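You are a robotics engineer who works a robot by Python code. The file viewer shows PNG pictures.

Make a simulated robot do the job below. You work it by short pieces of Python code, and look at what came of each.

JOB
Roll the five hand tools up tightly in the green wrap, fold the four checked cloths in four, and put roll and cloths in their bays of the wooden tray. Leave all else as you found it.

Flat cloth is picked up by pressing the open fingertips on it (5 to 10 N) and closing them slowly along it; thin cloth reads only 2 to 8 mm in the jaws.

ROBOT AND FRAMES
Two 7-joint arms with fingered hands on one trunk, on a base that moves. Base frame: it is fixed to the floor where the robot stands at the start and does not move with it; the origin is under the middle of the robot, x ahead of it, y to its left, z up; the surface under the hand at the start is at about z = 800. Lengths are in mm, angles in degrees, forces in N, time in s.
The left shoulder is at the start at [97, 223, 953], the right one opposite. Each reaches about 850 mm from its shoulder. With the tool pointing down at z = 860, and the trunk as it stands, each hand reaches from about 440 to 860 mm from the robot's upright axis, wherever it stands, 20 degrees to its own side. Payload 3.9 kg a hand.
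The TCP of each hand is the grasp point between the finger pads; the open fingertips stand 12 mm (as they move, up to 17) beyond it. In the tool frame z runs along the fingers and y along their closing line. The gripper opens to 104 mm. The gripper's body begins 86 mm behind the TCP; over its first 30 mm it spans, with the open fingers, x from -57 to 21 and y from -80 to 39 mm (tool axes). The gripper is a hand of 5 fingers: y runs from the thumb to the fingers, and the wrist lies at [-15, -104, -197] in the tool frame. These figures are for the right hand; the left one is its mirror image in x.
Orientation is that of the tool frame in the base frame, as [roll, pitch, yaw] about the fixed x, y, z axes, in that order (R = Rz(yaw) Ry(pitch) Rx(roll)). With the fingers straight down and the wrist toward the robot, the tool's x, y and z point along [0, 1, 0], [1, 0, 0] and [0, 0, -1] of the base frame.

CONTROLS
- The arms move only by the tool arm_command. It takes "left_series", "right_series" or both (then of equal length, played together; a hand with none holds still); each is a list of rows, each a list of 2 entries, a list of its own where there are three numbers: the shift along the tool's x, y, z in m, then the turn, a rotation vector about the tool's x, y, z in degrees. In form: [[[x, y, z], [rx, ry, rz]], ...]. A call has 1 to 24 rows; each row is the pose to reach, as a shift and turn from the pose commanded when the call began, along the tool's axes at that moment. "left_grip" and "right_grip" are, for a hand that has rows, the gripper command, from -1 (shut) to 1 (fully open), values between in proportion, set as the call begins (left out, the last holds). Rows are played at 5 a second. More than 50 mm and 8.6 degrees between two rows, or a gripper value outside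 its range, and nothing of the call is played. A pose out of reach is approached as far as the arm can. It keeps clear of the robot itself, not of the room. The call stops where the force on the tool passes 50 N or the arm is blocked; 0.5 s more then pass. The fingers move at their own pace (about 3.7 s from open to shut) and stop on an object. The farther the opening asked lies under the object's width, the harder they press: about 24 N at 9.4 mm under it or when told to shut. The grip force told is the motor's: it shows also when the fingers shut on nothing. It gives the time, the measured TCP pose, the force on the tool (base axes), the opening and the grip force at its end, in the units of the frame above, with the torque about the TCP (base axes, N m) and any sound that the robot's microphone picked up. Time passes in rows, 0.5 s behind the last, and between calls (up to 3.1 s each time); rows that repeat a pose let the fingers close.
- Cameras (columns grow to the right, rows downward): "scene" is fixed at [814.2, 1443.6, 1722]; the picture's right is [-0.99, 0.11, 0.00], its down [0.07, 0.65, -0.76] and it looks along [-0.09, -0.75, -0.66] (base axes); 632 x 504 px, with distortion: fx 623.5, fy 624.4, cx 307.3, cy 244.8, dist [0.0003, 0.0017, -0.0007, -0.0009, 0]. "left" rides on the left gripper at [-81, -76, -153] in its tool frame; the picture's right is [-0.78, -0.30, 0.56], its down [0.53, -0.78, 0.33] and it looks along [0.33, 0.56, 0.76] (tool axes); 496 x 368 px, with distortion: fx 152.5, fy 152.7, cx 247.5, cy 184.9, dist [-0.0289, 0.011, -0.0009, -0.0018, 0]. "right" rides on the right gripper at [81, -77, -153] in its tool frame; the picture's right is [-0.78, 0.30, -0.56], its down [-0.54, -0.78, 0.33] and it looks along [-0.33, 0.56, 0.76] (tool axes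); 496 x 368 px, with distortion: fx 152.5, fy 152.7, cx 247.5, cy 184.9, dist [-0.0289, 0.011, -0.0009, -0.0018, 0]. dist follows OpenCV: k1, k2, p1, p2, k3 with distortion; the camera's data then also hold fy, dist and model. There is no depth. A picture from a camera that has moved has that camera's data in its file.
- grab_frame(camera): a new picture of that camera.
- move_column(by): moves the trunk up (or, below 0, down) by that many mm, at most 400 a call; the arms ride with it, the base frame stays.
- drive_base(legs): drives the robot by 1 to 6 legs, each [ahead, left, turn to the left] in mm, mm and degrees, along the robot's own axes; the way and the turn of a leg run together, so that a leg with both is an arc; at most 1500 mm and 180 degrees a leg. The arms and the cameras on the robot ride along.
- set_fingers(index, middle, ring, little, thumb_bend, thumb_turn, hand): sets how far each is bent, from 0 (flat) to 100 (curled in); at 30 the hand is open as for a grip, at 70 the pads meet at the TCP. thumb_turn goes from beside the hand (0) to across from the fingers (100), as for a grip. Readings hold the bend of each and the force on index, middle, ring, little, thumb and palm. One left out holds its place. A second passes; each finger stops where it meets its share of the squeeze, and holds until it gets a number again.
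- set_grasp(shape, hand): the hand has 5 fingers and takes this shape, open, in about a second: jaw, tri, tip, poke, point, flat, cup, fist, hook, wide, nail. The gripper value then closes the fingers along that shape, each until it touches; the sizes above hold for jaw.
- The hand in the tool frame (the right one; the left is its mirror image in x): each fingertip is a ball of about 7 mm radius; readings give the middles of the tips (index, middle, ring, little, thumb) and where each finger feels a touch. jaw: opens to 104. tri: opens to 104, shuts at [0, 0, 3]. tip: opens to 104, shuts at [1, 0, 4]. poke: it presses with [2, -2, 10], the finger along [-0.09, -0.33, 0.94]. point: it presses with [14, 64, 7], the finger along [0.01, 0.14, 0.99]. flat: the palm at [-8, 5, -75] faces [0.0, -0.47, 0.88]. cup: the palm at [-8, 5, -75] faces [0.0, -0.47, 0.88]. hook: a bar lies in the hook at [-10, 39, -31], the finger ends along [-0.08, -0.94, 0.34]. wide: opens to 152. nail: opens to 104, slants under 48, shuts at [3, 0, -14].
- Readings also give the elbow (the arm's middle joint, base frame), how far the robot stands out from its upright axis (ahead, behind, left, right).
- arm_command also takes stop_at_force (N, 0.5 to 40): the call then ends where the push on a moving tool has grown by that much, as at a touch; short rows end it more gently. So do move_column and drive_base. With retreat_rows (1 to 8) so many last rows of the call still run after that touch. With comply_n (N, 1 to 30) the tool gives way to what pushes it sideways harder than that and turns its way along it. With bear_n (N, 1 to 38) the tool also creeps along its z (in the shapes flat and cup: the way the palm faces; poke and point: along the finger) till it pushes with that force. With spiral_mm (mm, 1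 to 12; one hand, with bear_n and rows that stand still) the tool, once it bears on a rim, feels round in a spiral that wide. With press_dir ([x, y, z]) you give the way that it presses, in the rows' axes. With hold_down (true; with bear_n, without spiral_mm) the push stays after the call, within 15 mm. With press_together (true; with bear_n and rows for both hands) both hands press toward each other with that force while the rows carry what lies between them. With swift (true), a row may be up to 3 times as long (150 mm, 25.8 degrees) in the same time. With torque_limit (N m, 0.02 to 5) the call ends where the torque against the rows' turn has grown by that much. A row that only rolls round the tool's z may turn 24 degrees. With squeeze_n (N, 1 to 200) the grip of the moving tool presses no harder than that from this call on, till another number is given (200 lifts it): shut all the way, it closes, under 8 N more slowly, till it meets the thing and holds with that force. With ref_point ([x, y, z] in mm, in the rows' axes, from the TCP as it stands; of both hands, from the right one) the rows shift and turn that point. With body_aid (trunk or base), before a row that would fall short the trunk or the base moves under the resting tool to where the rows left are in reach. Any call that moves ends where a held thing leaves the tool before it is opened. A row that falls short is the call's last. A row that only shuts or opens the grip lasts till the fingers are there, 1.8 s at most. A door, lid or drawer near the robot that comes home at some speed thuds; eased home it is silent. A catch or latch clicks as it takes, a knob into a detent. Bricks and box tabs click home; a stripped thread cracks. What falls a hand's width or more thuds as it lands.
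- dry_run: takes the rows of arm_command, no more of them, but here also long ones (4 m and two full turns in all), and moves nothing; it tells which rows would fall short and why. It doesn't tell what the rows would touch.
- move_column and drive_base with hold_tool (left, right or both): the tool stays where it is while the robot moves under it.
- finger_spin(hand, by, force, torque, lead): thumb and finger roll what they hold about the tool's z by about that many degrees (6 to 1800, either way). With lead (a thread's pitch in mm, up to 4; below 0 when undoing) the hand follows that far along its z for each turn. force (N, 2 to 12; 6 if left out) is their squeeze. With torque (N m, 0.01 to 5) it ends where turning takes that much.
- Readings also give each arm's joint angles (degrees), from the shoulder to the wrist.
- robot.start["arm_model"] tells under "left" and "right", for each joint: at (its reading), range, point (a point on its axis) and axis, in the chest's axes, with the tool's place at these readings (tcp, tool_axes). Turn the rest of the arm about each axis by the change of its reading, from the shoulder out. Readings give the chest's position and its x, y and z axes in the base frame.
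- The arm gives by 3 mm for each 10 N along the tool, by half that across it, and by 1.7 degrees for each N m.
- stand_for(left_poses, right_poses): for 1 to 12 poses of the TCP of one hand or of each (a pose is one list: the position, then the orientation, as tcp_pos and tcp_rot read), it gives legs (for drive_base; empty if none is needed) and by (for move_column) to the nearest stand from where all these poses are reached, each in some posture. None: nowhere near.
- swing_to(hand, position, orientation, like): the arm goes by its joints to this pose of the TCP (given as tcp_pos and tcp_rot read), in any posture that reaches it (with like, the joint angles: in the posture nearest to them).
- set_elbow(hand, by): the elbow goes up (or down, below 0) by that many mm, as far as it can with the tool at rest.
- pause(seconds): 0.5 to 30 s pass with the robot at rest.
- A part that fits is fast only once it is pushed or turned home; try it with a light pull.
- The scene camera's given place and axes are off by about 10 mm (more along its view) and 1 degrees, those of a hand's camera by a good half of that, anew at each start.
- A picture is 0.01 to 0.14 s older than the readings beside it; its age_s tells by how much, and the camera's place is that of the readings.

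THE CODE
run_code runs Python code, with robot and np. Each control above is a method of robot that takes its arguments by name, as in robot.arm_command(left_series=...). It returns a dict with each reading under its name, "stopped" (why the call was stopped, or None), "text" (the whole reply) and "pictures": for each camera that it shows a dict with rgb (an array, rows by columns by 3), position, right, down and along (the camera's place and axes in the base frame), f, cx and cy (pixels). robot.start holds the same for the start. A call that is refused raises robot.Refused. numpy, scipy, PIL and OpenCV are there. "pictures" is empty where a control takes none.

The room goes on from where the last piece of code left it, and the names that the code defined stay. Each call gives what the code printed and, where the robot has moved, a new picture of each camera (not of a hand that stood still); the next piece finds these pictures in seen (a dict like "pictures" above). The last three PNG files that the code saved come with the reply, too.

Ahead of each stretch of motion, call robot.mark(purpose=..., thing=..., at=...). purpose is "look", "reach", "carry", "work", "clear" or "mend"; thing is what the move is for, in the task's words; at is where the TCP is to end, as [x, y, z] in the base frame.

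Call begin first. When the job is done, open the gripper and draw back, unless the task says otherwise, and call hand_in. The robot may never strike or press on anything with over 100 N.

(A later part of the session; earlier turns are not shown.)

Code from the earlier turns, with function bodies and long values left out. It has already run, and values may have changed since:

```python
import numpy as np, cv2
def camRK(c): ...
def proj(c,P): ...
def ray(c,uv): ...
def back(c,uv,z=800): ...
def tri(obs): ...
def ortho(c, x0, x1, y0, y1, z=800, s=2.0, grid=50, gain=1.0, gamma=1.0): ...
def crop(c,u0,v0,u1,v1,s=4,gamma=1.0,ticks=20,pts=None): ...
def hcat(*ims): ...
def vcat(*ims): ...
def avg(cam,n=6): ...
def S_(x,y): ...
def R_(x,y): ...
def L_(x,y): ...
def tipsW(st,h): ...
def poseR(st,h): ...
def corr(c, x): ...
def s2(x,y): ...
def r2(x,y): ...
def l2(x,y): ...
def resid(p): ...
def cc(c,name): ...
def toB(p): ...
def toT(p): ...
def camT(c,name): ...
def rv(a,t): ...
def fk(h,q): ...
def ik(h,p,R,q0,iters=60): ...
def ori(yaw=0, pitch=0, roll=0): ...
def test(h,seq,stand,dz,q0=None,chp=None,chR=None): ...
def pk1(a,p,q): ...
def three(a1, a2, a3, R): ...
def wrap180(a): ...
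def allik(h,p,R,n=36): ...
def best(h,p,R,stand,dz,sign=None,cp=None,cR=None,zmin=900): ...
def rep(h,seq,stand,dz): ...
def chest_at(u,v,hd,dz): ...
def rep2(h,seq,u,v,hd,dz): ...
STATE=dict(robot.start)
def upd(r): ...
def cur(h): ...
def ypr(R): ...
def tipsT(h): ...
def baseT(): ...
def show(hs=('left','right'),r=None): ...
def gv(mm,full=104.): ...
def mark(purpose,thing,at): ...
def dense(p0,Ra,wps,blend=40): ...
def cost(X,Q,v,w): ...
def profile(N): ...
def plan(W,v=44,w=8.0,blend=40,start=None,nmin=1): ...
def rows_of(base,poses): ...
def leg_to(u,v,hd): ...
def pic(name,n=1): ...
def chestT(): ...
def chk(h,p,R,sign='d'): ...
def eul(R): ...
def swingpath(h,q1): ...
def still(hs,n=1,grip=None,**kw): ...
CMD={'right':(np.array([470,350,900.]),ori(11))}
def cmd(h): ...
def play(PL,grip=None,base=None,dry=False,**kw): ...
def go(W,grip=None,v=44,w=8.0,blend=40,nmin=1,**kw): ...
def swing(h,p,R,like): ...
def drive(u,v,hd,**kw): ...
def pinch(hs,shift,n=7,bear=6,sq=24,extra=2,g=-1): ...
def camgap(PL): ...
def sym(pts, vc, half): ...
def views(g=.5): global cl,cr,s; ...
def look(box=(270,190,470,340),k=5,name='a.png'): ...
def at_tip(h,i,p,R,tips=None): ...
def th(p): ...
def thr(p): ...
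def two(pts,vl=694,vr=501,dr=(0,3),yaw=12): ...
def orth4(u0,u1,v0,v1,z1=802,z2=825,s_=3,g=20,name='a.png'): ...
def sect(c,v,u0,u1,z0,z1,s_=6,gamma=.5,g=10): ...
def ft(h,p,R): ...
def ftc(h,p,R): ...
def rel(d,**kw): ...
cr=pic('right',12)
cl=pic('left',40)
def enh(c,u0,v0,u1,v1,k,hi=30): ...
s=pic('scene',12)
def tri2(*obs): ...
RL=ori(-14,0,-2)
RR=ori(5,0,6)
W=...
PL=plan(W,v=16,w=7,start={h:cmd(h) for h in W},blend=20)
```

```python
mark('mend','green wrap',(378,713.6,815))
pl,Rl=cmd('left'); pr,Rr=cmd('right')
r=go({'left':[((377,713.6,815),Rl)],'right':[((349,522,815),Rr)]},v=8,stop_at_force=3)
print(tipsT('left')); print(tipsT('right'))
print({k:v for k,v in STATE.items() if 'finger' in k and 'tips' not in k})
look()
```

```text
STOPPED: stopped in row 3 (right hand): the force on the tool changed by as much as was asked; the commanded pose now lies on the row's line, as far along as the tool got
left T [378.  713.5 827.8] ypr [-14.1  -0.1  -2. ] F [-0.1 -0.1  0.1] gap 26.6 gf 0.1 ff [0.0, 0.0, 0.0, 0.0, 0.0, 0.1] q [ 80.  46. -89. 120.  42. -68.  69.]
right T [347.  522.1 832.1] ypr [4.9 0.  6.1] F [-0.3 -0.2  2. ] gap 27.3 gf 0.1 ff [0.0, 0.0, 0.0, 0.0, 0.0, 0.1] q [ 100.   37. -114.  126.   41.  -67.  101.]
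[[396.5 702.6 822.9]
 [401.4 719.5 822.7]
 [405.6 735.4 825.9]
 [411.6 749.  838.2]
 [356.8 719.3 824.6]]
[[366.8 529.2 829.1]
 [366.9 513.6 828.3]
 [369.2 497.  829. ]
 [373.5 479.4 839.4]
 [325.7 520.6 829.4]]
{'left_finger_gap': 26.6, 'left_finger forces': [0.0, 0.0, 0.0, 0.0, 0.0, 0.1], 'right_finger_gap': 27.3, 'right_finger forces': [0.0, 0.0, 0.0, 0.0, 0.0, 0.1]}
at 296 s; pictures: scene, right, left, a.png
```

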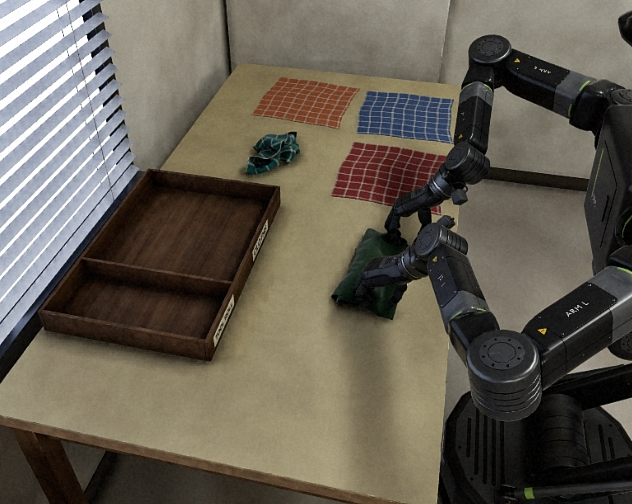

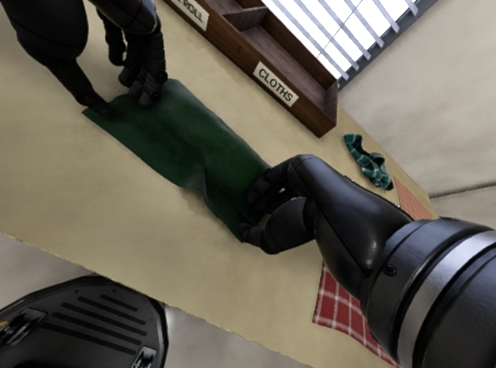

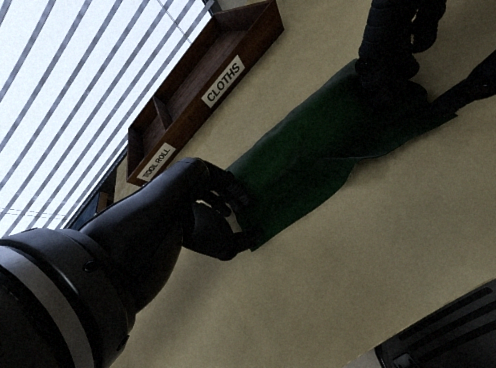

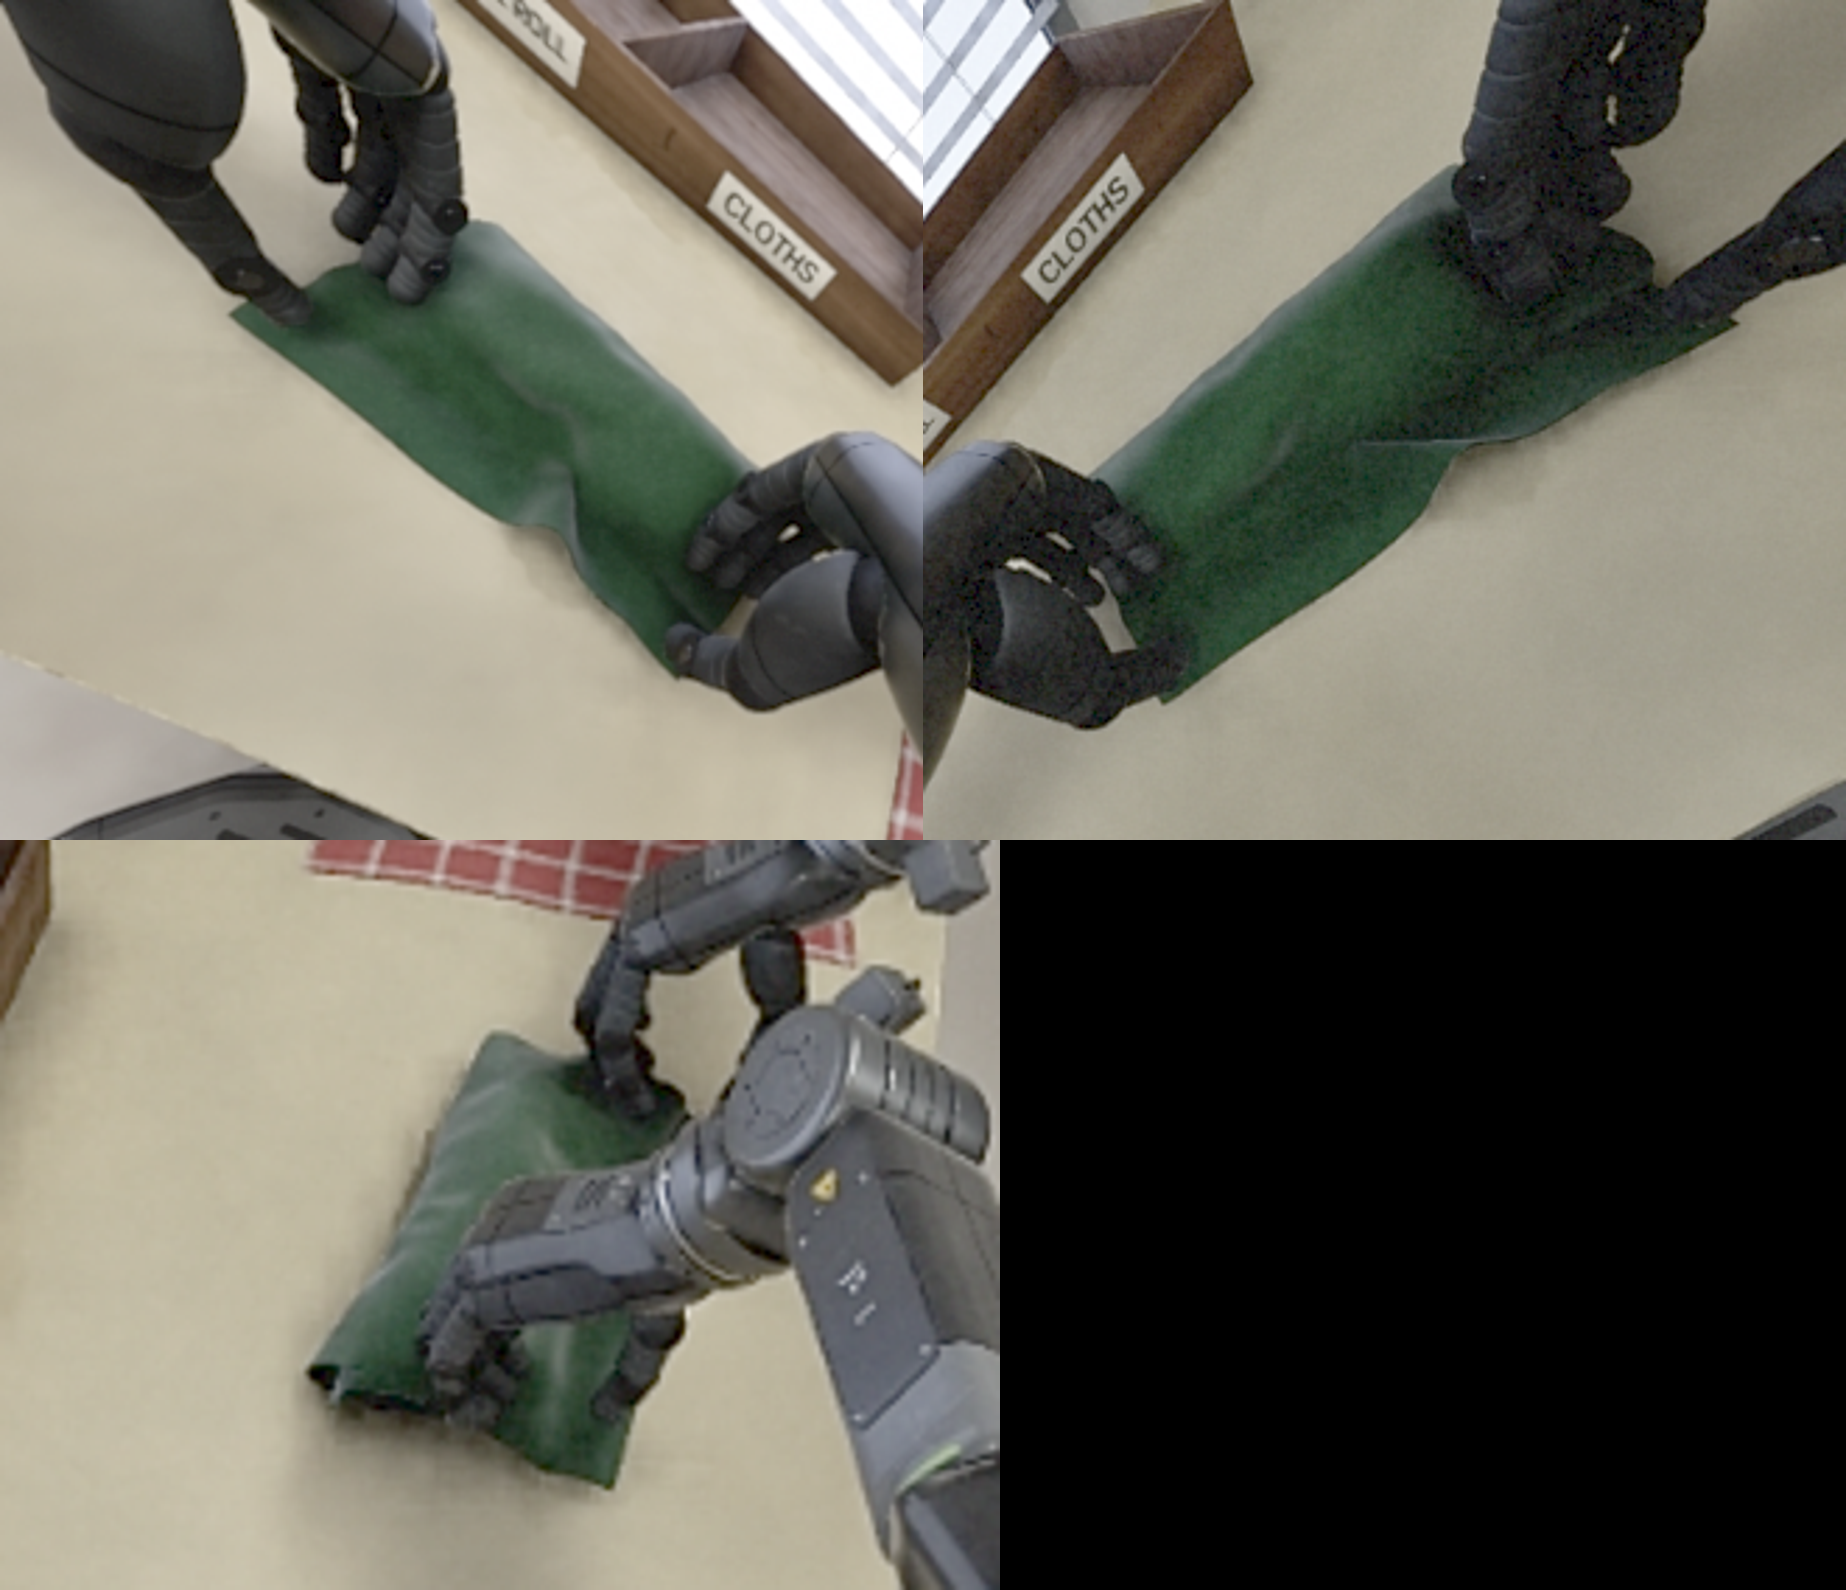

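```python
pl,Rl=cur('left'); pr,Rr=cur('right')
R1=ori(5,-31,4)
W={'left':[((377,713.6,815),ori(-14,0,-2))],'right':[at_tip('right',4,(331,521,811),R1)]}
PL=plan(W,v=12,w=7,start={h:cmd(h) for h in W})
tp=np.array(STATE['right_fingertips'])
for p,R in PL['right']: print((p+R@tp[1]).round(1),(p+R@tp[4]).round(1))
print(camgap(PL))
print(play(PL,dry=True)['text'][:400])
```

```text
[367.2 513.6 828.7] [326.  520.6 827.1]
[367.6 513.6 829.3] [326.8 520.7 823. ]
[367.6 513.6 830. ] [327.9 520.8 818.9]
[367.4 513.6 830.6] [329.3 520.9 815. ]
[367.1 513.6 831. ] [330.4 521.  812.3]
[366.9 513.6 831.2] [331. 521. 811.]
85.17007065568522
dry 6 every row is in reach
left fingertips at the last pose, as now bent (base frame): [[593.0, 546.0, 809.0], [602.0, 560.0, 810.0], [611.0, 575.0, 812.0], [622.0, 586.0, 825.0], [560.0, 574.0, 811.0]]
right fingertips at the last pose, as now bent (base frame): [[512.0, 391.0, 831.0], [508.0, 375.0, 830.0], [505.0, 359.0, 833.0], [497.0, 343.0, 843.0], [476.0, 393.0, 811.0]]
every row is in reach
left fingertips at the last pose, as now bent (base frame): [[593.0, 546.0, 809.0], [602.0, 560.0, 810.0], [611.0, 575.0, 812.0], [622.0, 586.0, 825.0], [560.0, 574.0, 811.0]]
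right fingertips at the last pose, as now bent (base frame): [[512.0, 391.0, 831.0], [508.0, 375.0, 830.0], [505.0, 359.0, 833.0], [497.0, 343.0, 843.0], [476.0, 393.0, 811.0]]
at 296 s; pictures: scene
```

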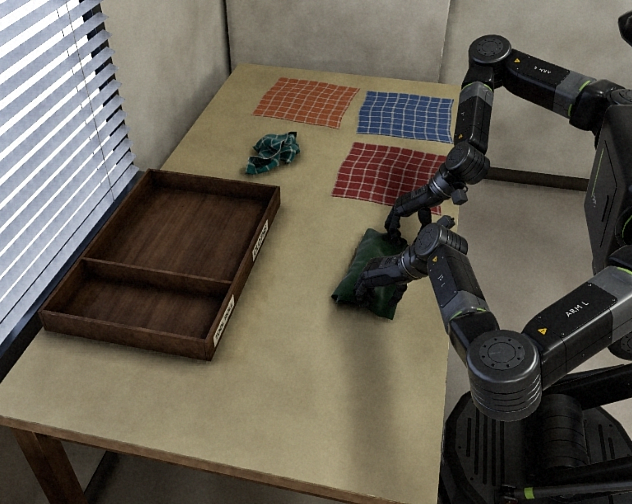

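```python
R1=ori(5,-36,4)
W={'left':[((377,713.6,815),ori(-14,0,-2))],'right':[at_tip('right',4,(331,521,810.5),R1)]}
r=go(W,v=12,w=8)
print(tipsT('left')); print(tipsT('right'))
look()
```

```text
left T [377.5 713.6 814.7] ypr [-14.1  -0.1  -2. ] F [0.3 0.1 1.1] gap 29.0 gf 0.0 ff [0.1, 0.1, 0.1, 0.0, 0.0, 0.0] q [ 78.  46. -90. 120.  40. -67.  69.]
right T [346.8 521.7 824.8] ypr [  5.2 -36.    4. ] F [-1.1  0.1 -1.1] gap 27.6 gf 0.1 ff [0.0, 0.0, 0.0, 0.0, 0.0, 0.0] q [  84.   34. -125.  132.  -18.  -93.  117.]
[[397.1 702.6 812.6]
 [400.8 719.6 809.6]
 [405.  735.5 812.8]
 [411.1 749.  825.1]
 [356.2 719.3 811.5]]
[[364.5 528.6 834.1]
 [367.8 513.  832.8]
 [366.4 496.3 834.8]
 [363.8 478.5 845.4]
 [331.1 520.5 810. ]]
at 297 s; pictures: scene, right, left, a.png
```

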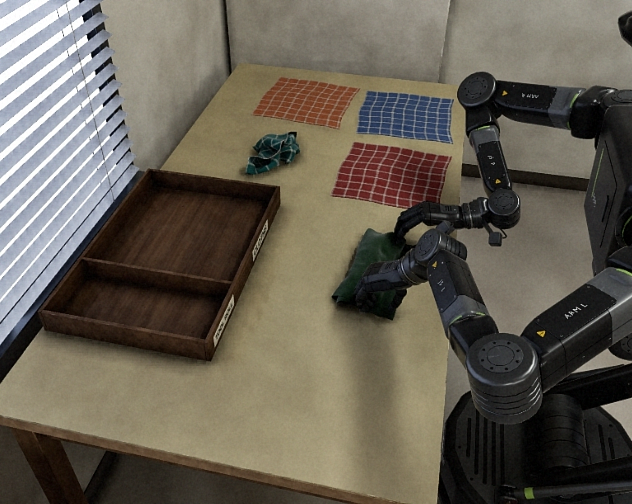

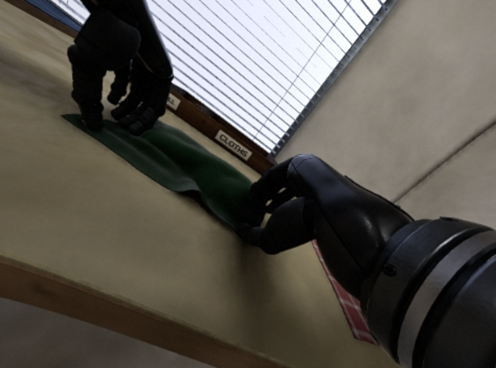

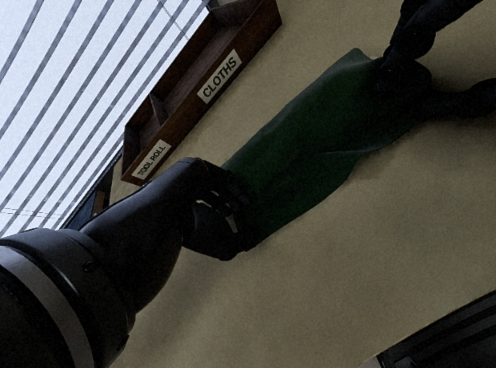

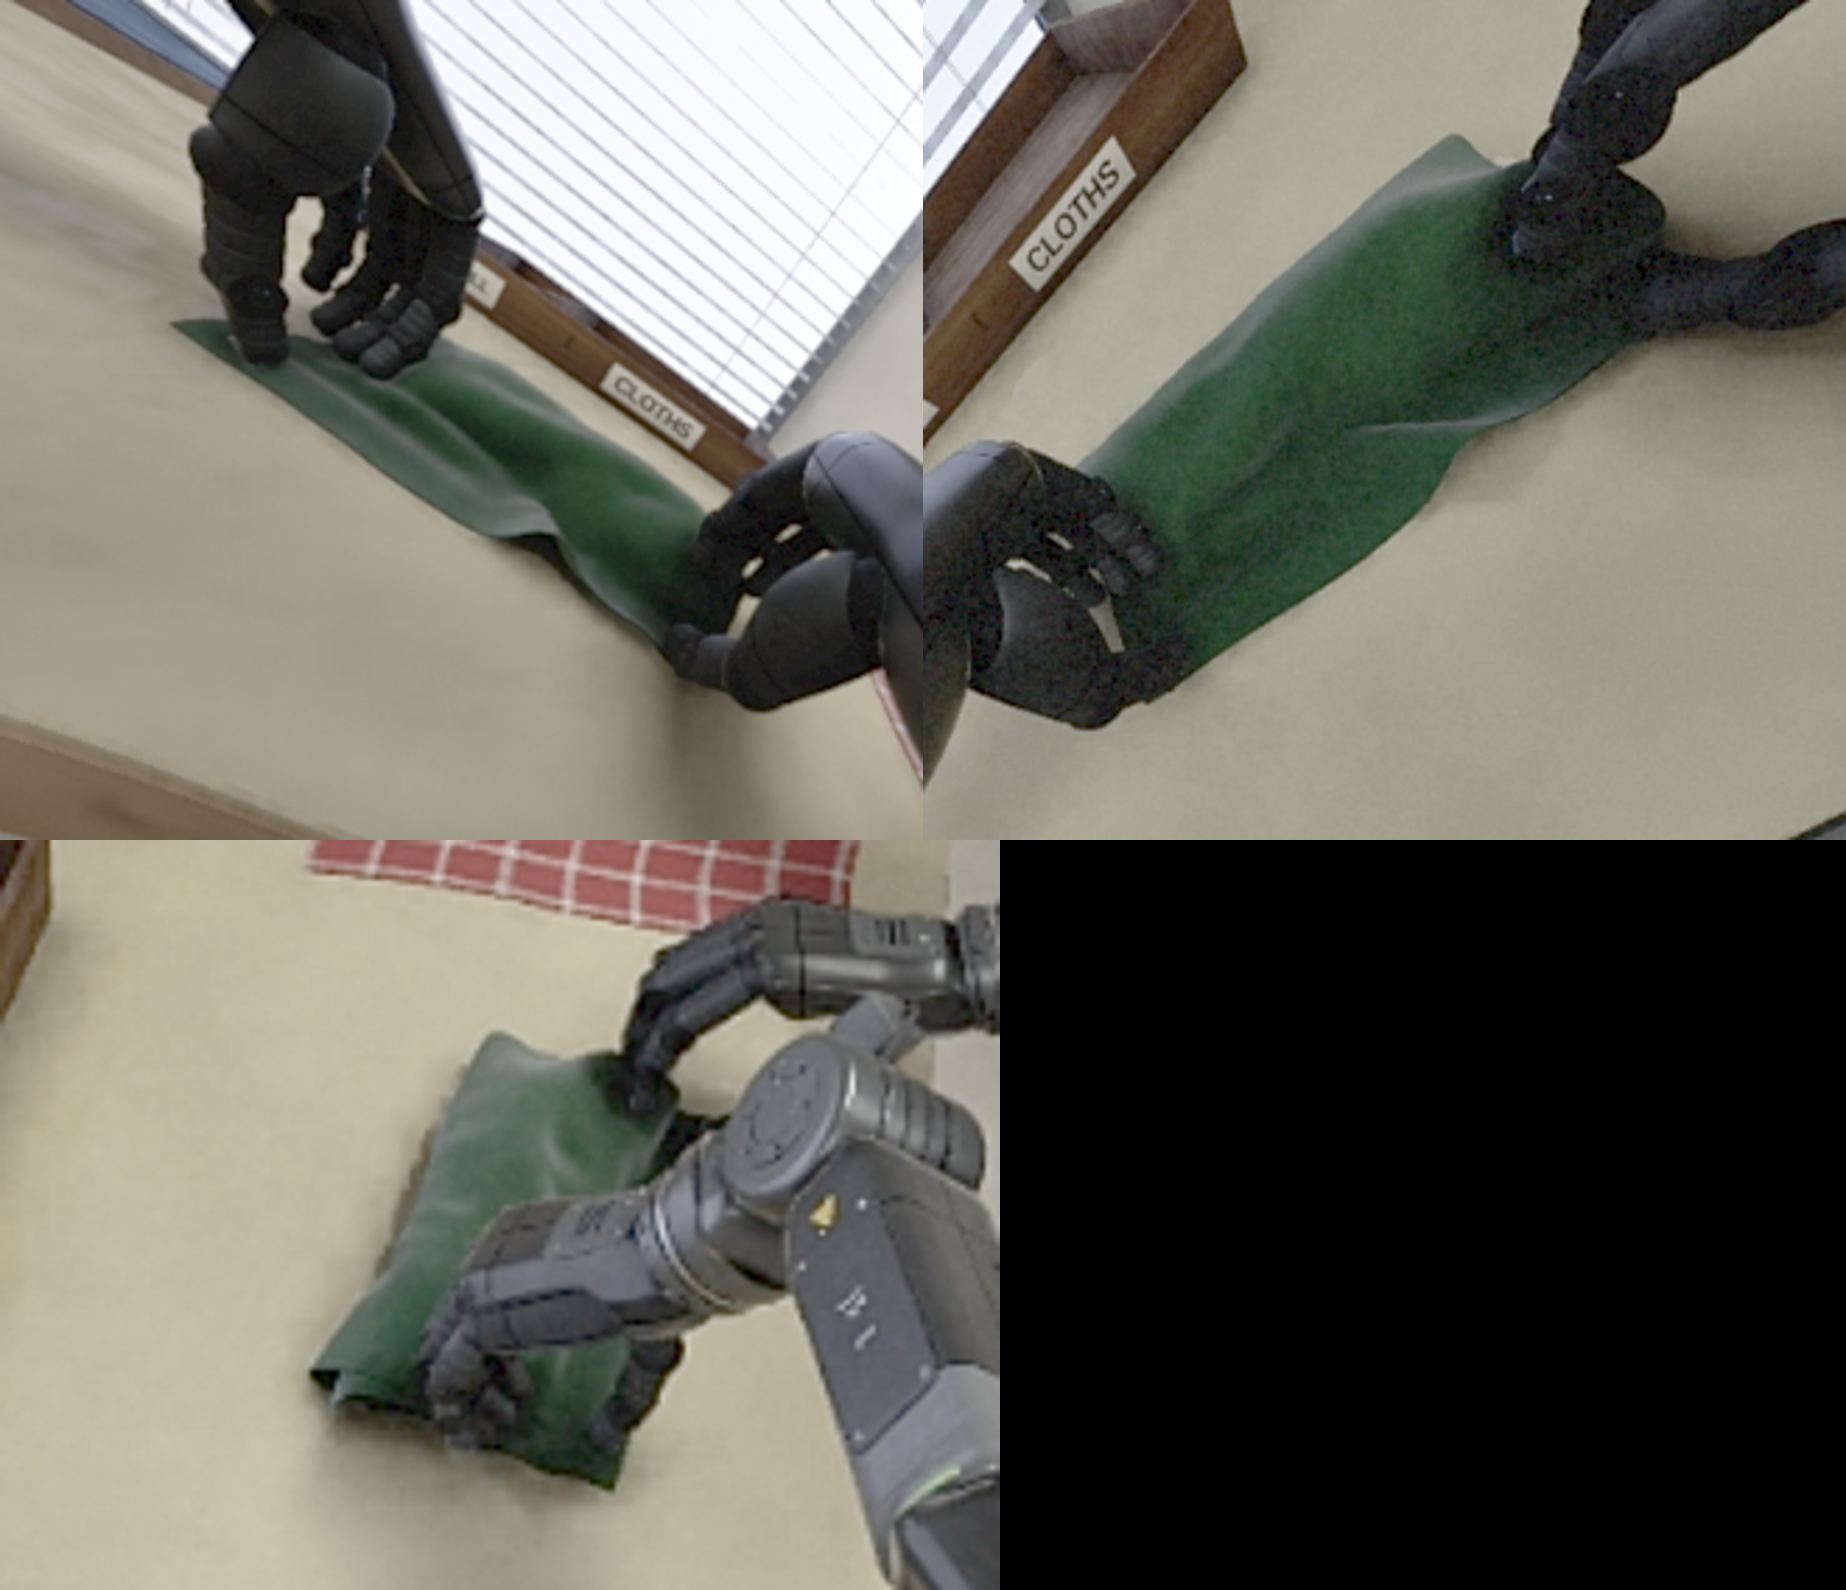

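```python
tl=tipsT('left')[4]; tr=tipsT('right')[4]
W={'left':[at_tip('left',4,(357,719.3,808.5),ori(-14,-14,-2))],'right':[at_tip('right',4,(331,520.5,808.3),ori(5,-36,4))]}
r=go(W,v=12,w=8)
r=still(('left','right'),2,bear_n=4); CMD.clear()
tl=tipsT('left')[4]; tr=tipsT('right')[4]; print(tl,tr,STATE['left_finger forces'],STATE['right_finger forces'])
W={'left':[at_tip('left',4,tl+(-45,4,-0.5),ori(-12,-12,-2))],'right':[at_tip('right',4,tr+(-42,-2,-0.5),ori(8,-22,4))]}
PL=plan(W,v=10,w=7,start={h:cmd(h) for h in W}); print(camgap(PL))
d=play(PL,dry=True)['text']; print(d[:100])
if 'every row is in reach' in d:
    r=play(PL,bear_n=4)
print(tipsT('left')); print(tipsT('right'))
look()
```

```text
left T [376.  713.7 818.1] ypr [-13.7 -13.9  -2.2] F [-0.2 -0.1  2.6] gap 27.3 gf 0.0 ff [0.0, 0.0, 0.0, 0.1, 0.0, 0.0] q [ 71.  50. -90. 126.  17. -65.  78.]
right T [346.3 521.7 823.5] ypr [  5.2 -36.    4. ] F [-1.6 -0.2  0.7] gap 27.6 gf 0.1 ff [0.1, 0.0, 0.0, 0.1, 0.1, 0.1] q [  84.   34. -125.  132.  -18.  -93.  117.]
left T [376.  713.7 818.3] ypr [-13.7 -13.9  -2.2] F [-0.7 -0.1  5.4] gap 25.2 gf 0.0 ff [0.0, 0.0, 0.0, 0.0, 1.1, 0.0] q [ 71.  50. -90. 126.  17. -65.  78.]
right T [346.8 521.5 823. ] ypr [  5.3 -36.    4. ] F [-1.5 -0.1  2.1] gap 27.3 gf 0.0 ff [0.0, 0.0, 0.1, 0.1, 0.1, 0.0] q [  84.   34. -125.  131.  -18.  -92.  117.]
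[358.2 717.5 810.5] [333.8 520.2 809.5] [0.0, 0.0, 0.0, 0.0, 1.1, 0.0] [0.0, 0.0, 0.1, 0.1, 0.1, 0.0]
105.27218017212394
dry 6 every row is in reach
left fingertips at the last pose, as now bent (base frame): [[553.0, 565.0, 815.0], [562.0, 579.0, 815.0], [570.0, 594.0, 817.0], [578.0, 607.0, 830.0], [520.0, 591.0, 807.0]]
right fingertips at the last pose, as now bent (base frame): [[475.0, 403.0, 822.0], [472.0, 386.0, 820.0], [469.0, 370.0, 823.0], [464.0, 354.0, 834.0], [438.0, 404.0, 808.0]]
every row is in reach
left fingertips at the last pose, as now bent (base frame): [[553.0, 565.0, 81
left T [333.1 718.  816.6] ypr [-12.3 -12.4  -1.7] F [ 2.6 -0.7  8.6] gap 29.0 gf 0.1 ff [0.0, 0.0, 0.1, 0.1, 2.7, 0.0] q [ 68.  51. -90. 134.  15. -72.  81.]
right T [312.2 522.5 818.8] ypr [  7.5 -22.    4.3] F [ 2.1 -0.5 11.9] gap 26.6 gf 0.0 ff [0.0, 0.0, 0.0, 0.1, 0.0, 0.0] q [  87.   37. -120.  137.   -1.  -86.  113.]
[[352.  707.1 817.5]
 [356.9 724.6 816.2]
 [359.9 740.8 819.4]
 [362.9 755.  832. ]
 [313.8 722.5 810.6]]
[[331.4 530.3 823.4]
 [335.  514.8 821.6]
 [334.9 498.2 824.2]
 [335.7 480.6 835.4]
 [296.7 520.9 809.7]]
at 301 s; pictures: scene, right, left, a.png
```

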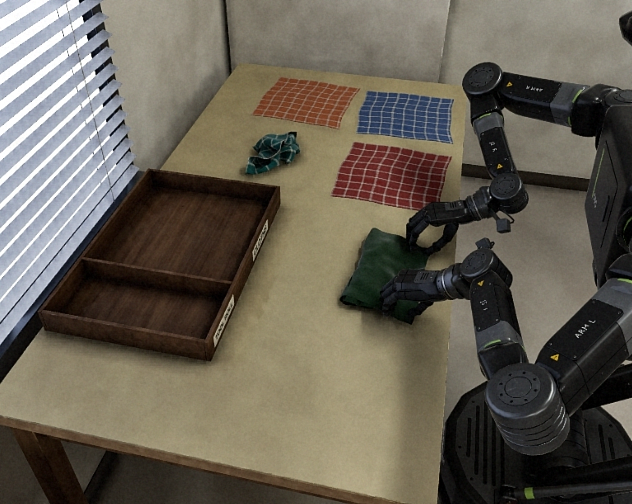

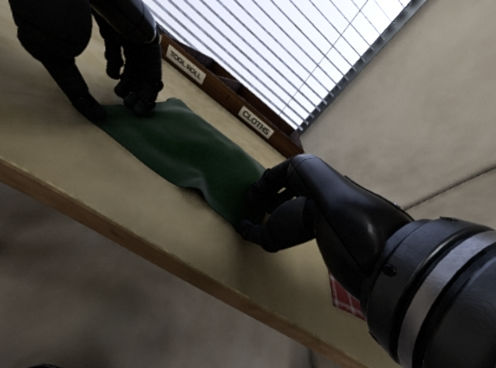

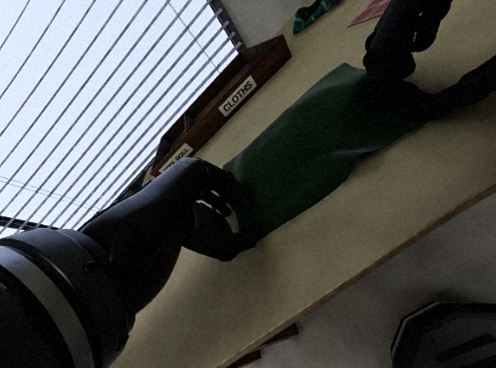

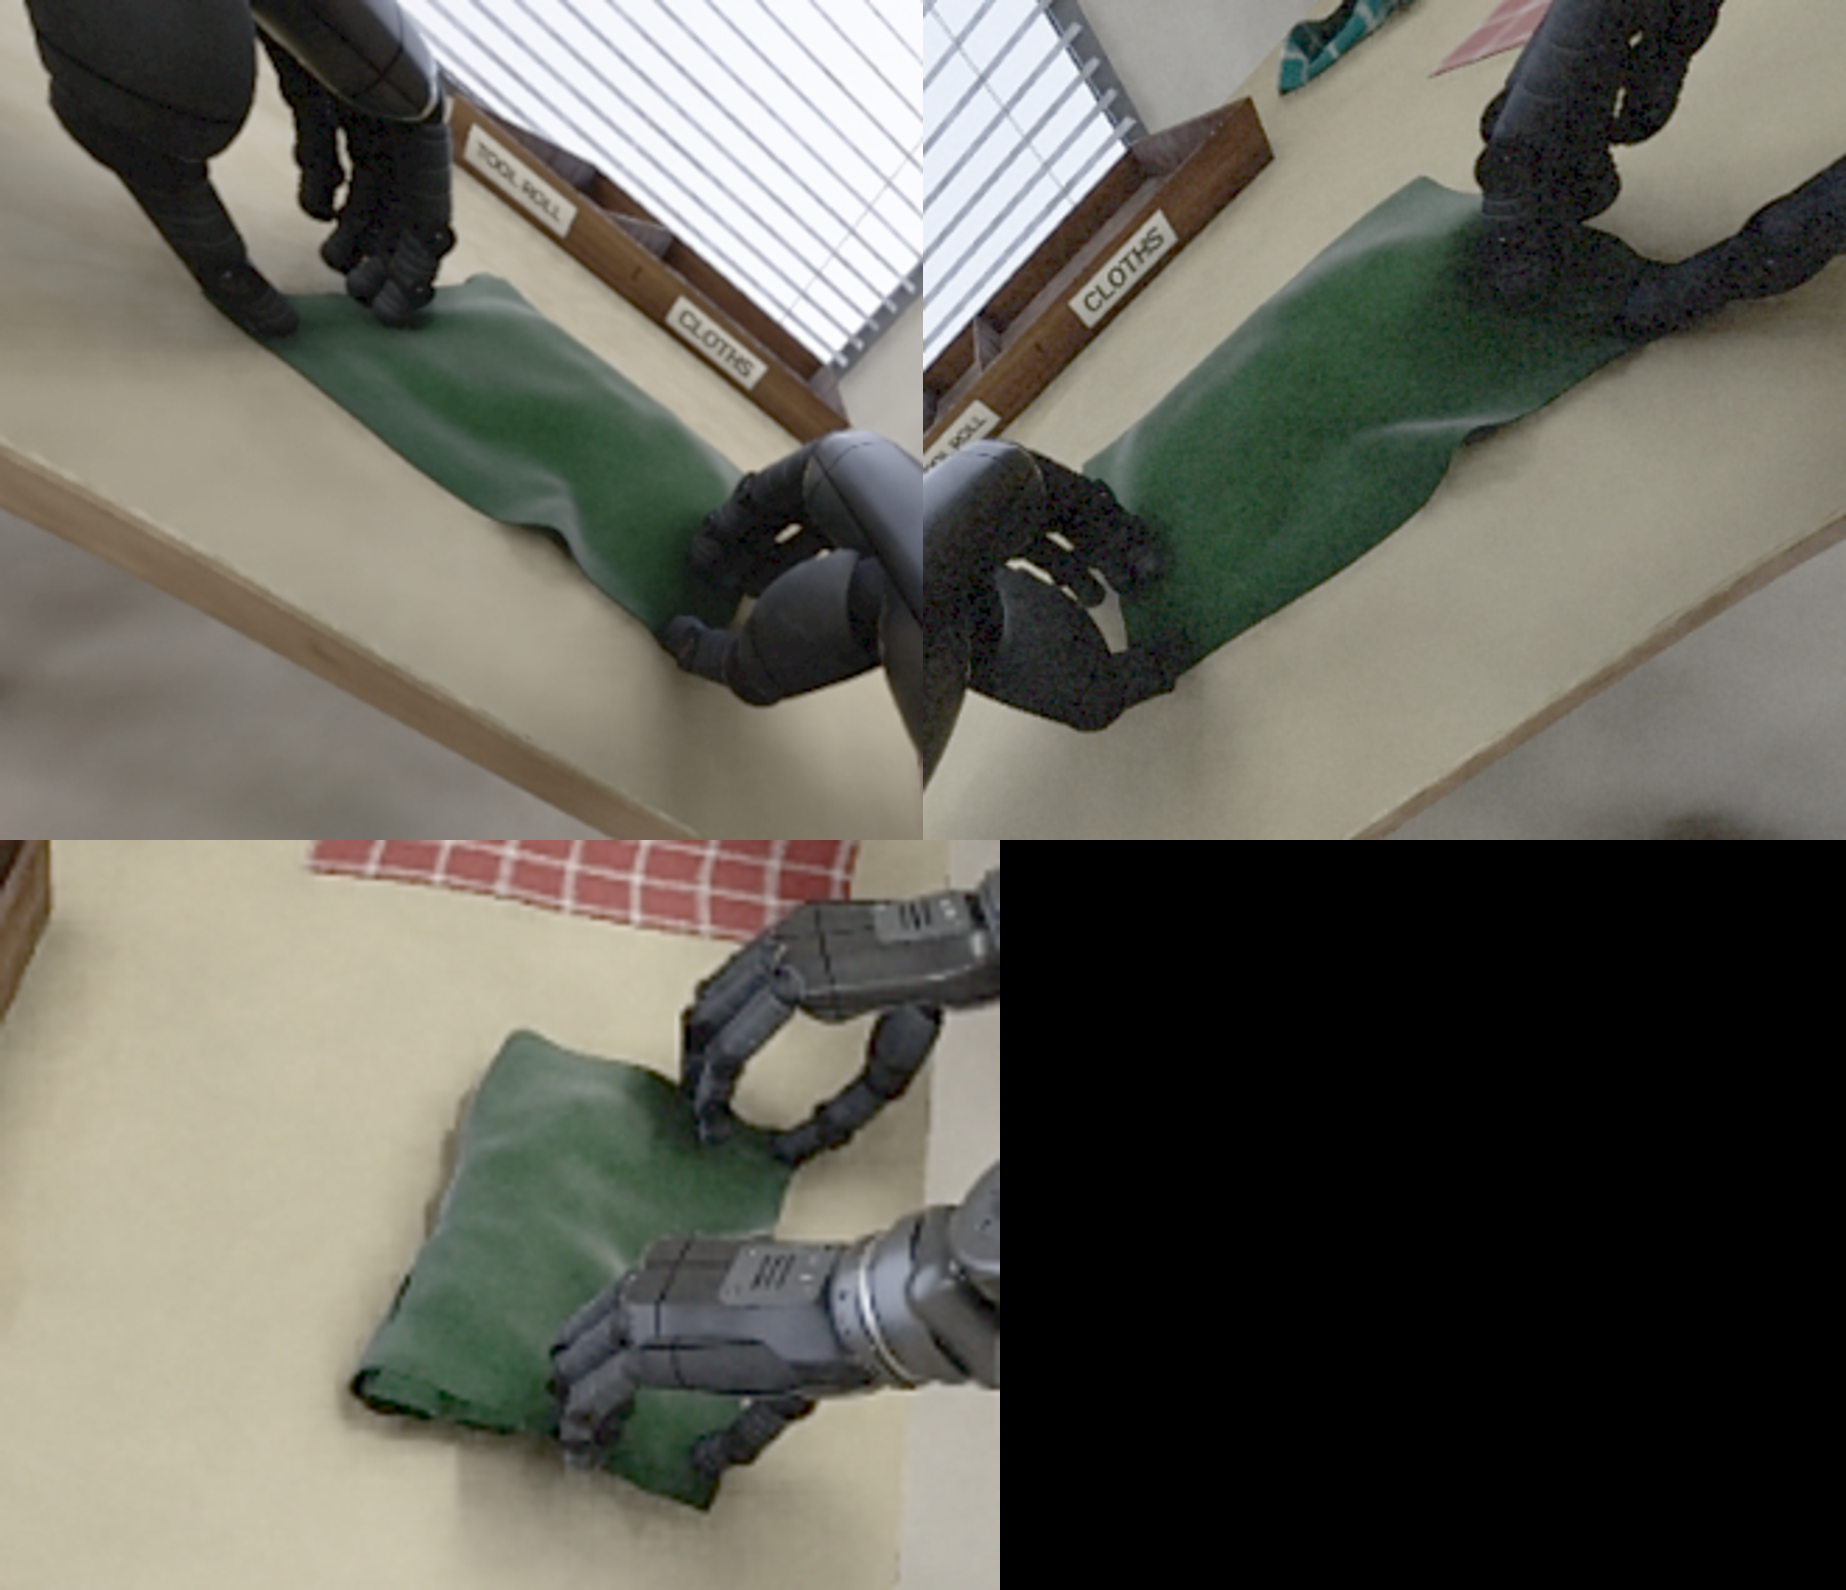

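```python
tl=tipsT('left')[4]; tr=tipsT('right')[4]
W={'left':[at_tip('left',4,tl+(-2,1,0.5),ori(-12,-2,-2))],'right':[at_tip('right',4,tr+(-7,-1,0.5),ori(8,-1,4))]}
PL=plan(W,v=10,w=7,start={h:cmd(h) for h in W}); print(camgap(PL))
r=play(PL,bear_n=5)
print(tipsT('left')); print(tipsT('right'))
views(); orth4(240,500,440,790,z1=803,z2=820,s_=2,name='a.png')
```

```text
83.6511688647785
left T [330.2 719.5 814.2] ypr [-11.9  -1.7  -1.9] F [-0.2 -0.3  2.1] gap 27.6 gf 0.1 ff [0.0, 0.0, 0.0, 0.0, 0.0, 0.1] q [ 72.  49. -88. 130.  32. -74.  76.]
right T [304.6 520.  814.1] ypr [ 8.  -0.8  3.6] F [ 0.   0.2 -0.3] gap 23.4 gf 0.0 ff [0.0, 0.0, 0.0, 0.0, 0.0, 0.0] q [  94.   38. -113.  132.   33.  -74.  102.]
[[349.  708.7 811.2]
 [353.5 726.3 809.7]
 [357.  742.4 812.9]
 [362.2 756.2 825.3]
 [305.5 724.1 809.1]]
[[321.  528.6 811.8]
 [323.8 511.9 811.1]
 [326.4 496.  812.8]
 [330.4 479.7 824.3]
 [289.4 519.5 812. ]]
at 303 s; pictures: scene, right, left, a.png
```

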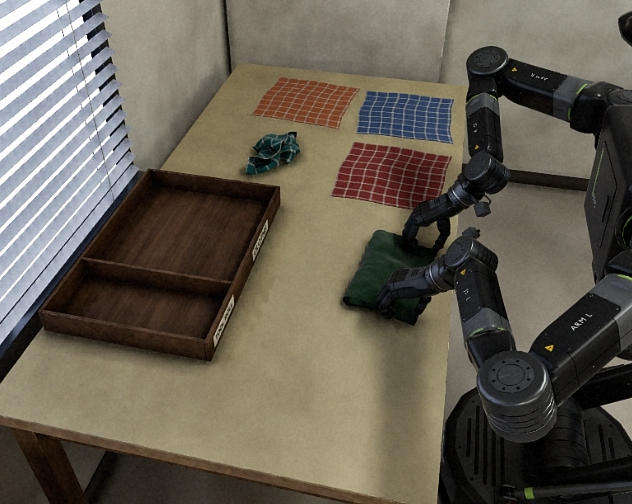

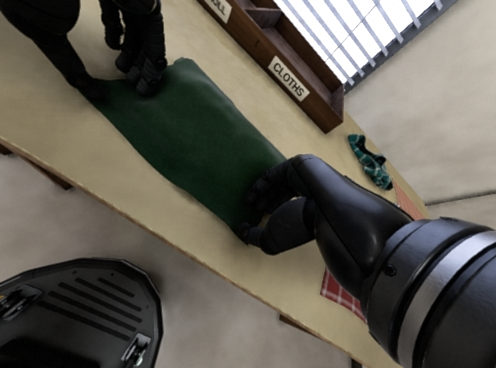

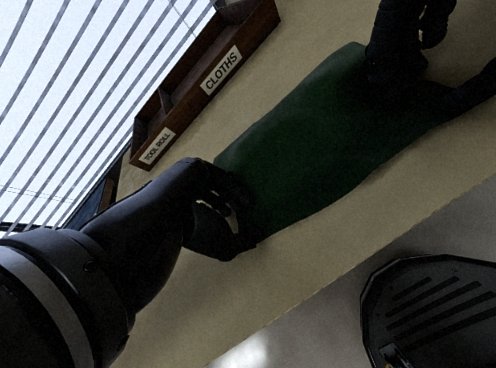

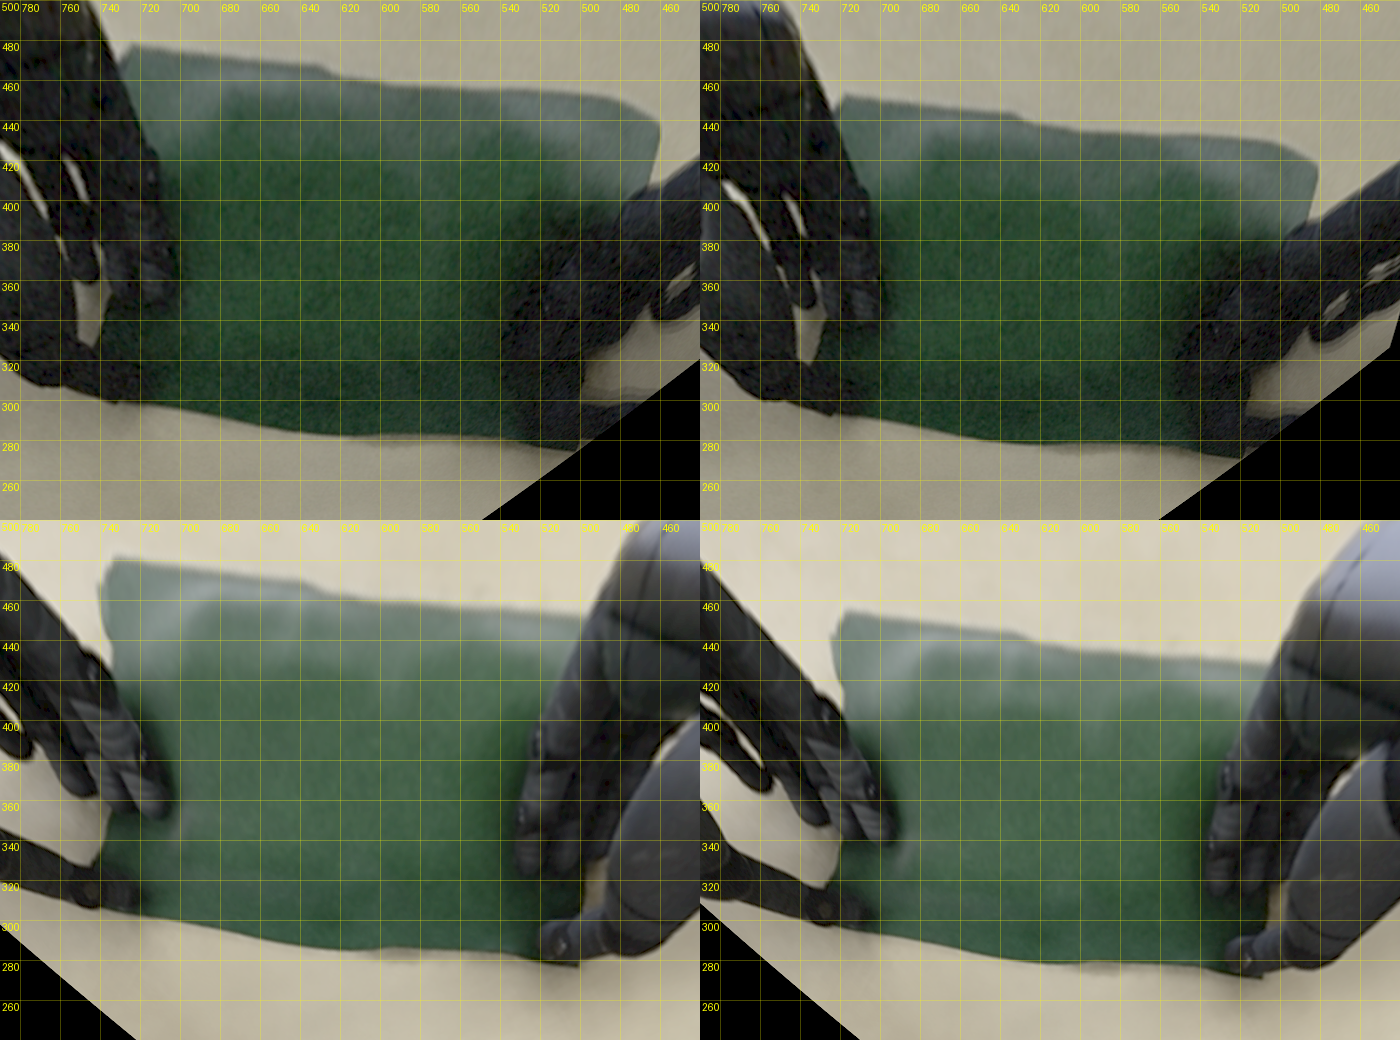

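```python
r=go({'right':[((305,521,814.5),cmd('right')[1])]},grip={'right':gv(31)},nmin=2)
print(tipsT('right'))
r=still(('left','right'),3,bear_n=6); CMD.clear()
print(tipsT('left')); print(tipsT('right'))
```

```text
right T [304.6 522.  814.6] ypr [ 8.  -0.9  3.6] F [-0.3 -0.5 -0.2] gap 31.5 gf 0.1 ff [0.0, 0.0, 0.0, 0.1, 0.1, 0.0] q [  94.   38. -113.  132.   33.  -74.  102.]
[[324.9 530.9 810.9]
 [327.6 514.1 810.4]
 [331.  498.9 812.8]
 [335.6 482.8 825. ]
 [282.1 518.8 812. ]]
left T [330.4 719.3 813. ] ypr [-11.9  -1.8  -1.9] F [ 0.8 -0.1  5.4] gap 28.0 gf 0.1 ff [0.0, 0.0, 0.0, 0.1, 0.1, 0.1] q [ 72.  49. -88. 130.  32. -74.  76.]
right T [305.1 522.7 812.9] ypr [ 8.  -0.9  3.7] F [-0.2 -1.4  9. ] gap 30.1 gf 0.1 ff [0.1, 0.0, 0.0, 0.0, 0.0, 0.0] q [  94.   38. -113.  132.   33.  -74.  102.]
[[349.2 708.6 810.1]
 [353.7 726.2 808.6]
 [357.2 742.2 811.7]
 [362.4 756.1 824.1]
 [309.8 722.4 809.8]]
[[325.4 531.6 809.2]
 [328.1 514.8 808.7]
 [331.5 499.6 811. ]
 [336.1 483.5 823.2]
 [283.3 519.3 810.3]]
at 306 s; pictures: scene, right
```

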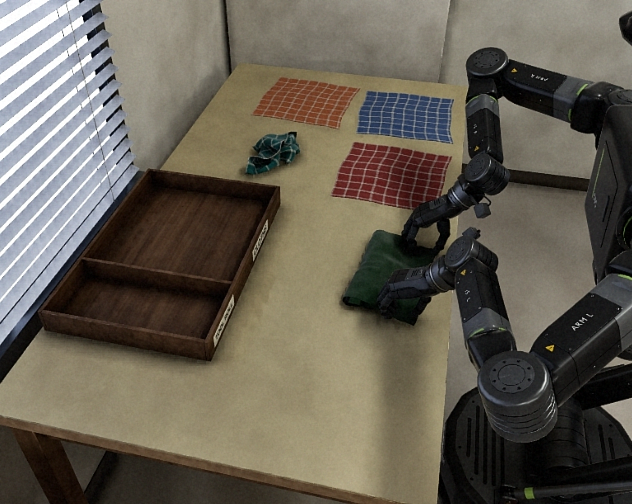

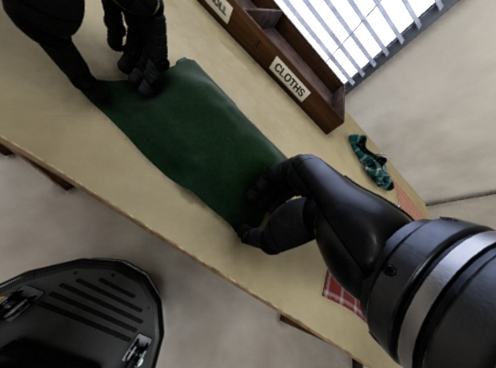

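```python
r=pinch(('left','right'),-12,n=5)
print(cur('left')[0],cur('right')[0])
r=rel({'left':(18,0,45),'right':(18,0,45)},v=16)
look()
```

```text
left T [319.3 720.4 813.8] ypr [-12.   -2.1  -2. ] F [ 0.  -0.1  7.8] gap 0.0 gf 23.8 ff [0.1, 0.0, 0.1, 0.0, 0.0, 0.0] q [ 71.  50. -88. 132.  30. -75.  76.]
right T [293.4 521.2 813.3] ypr [ 8.  -1.1  3.8] F [0.9 1.2 6.3] gap 0.0 gf 24.3 ff [0.0, 0.0, 0.0, 0.1, 0.0, 0.0] q [  93.   38. -113.  134.   32.  -76.  103.]
[[-5.3, 0.9, 4.2], [11.9, 0.7, 4.0], [28.0, -0.8, 0.1], [42.9, 1.1, -12.1], [2.7, -1.6, 2.6]]
[[6.7, 3.3, 3.5], [-11.2, 2.4, 4.3], [-28.0, -1.2, 0.1], [-43.1, 1.9, -11.7], [0.3, -7.4, 3.2]]
[319.3 720.4 813.8] [293.4 521.2 813.3]
left T [337.2 722.1 855.6] ypr [-11.9  -1.8  -1.9] F [-0.1 -0.1  0. ] gap 0.0 gf 3.1 ff [0.1, 0.0, 0.0, 0.0, 0.0, 0.1] q [ 76.  50. -83. 132.  40. -77.  73.]
right T [311.8 520.4 854.6] ypr [ 8.  -0.9  3.6] F [-0.3  0.1 -0.3] gap 0.0 gf 23.7 ff [0.0, 0.1, 0.0, 0.0, 0.0, 0.1] q [  99.   39. -109.  134.   41.  -74.   99.]
at 310 s; pictures: scene, right, left, a.png
```

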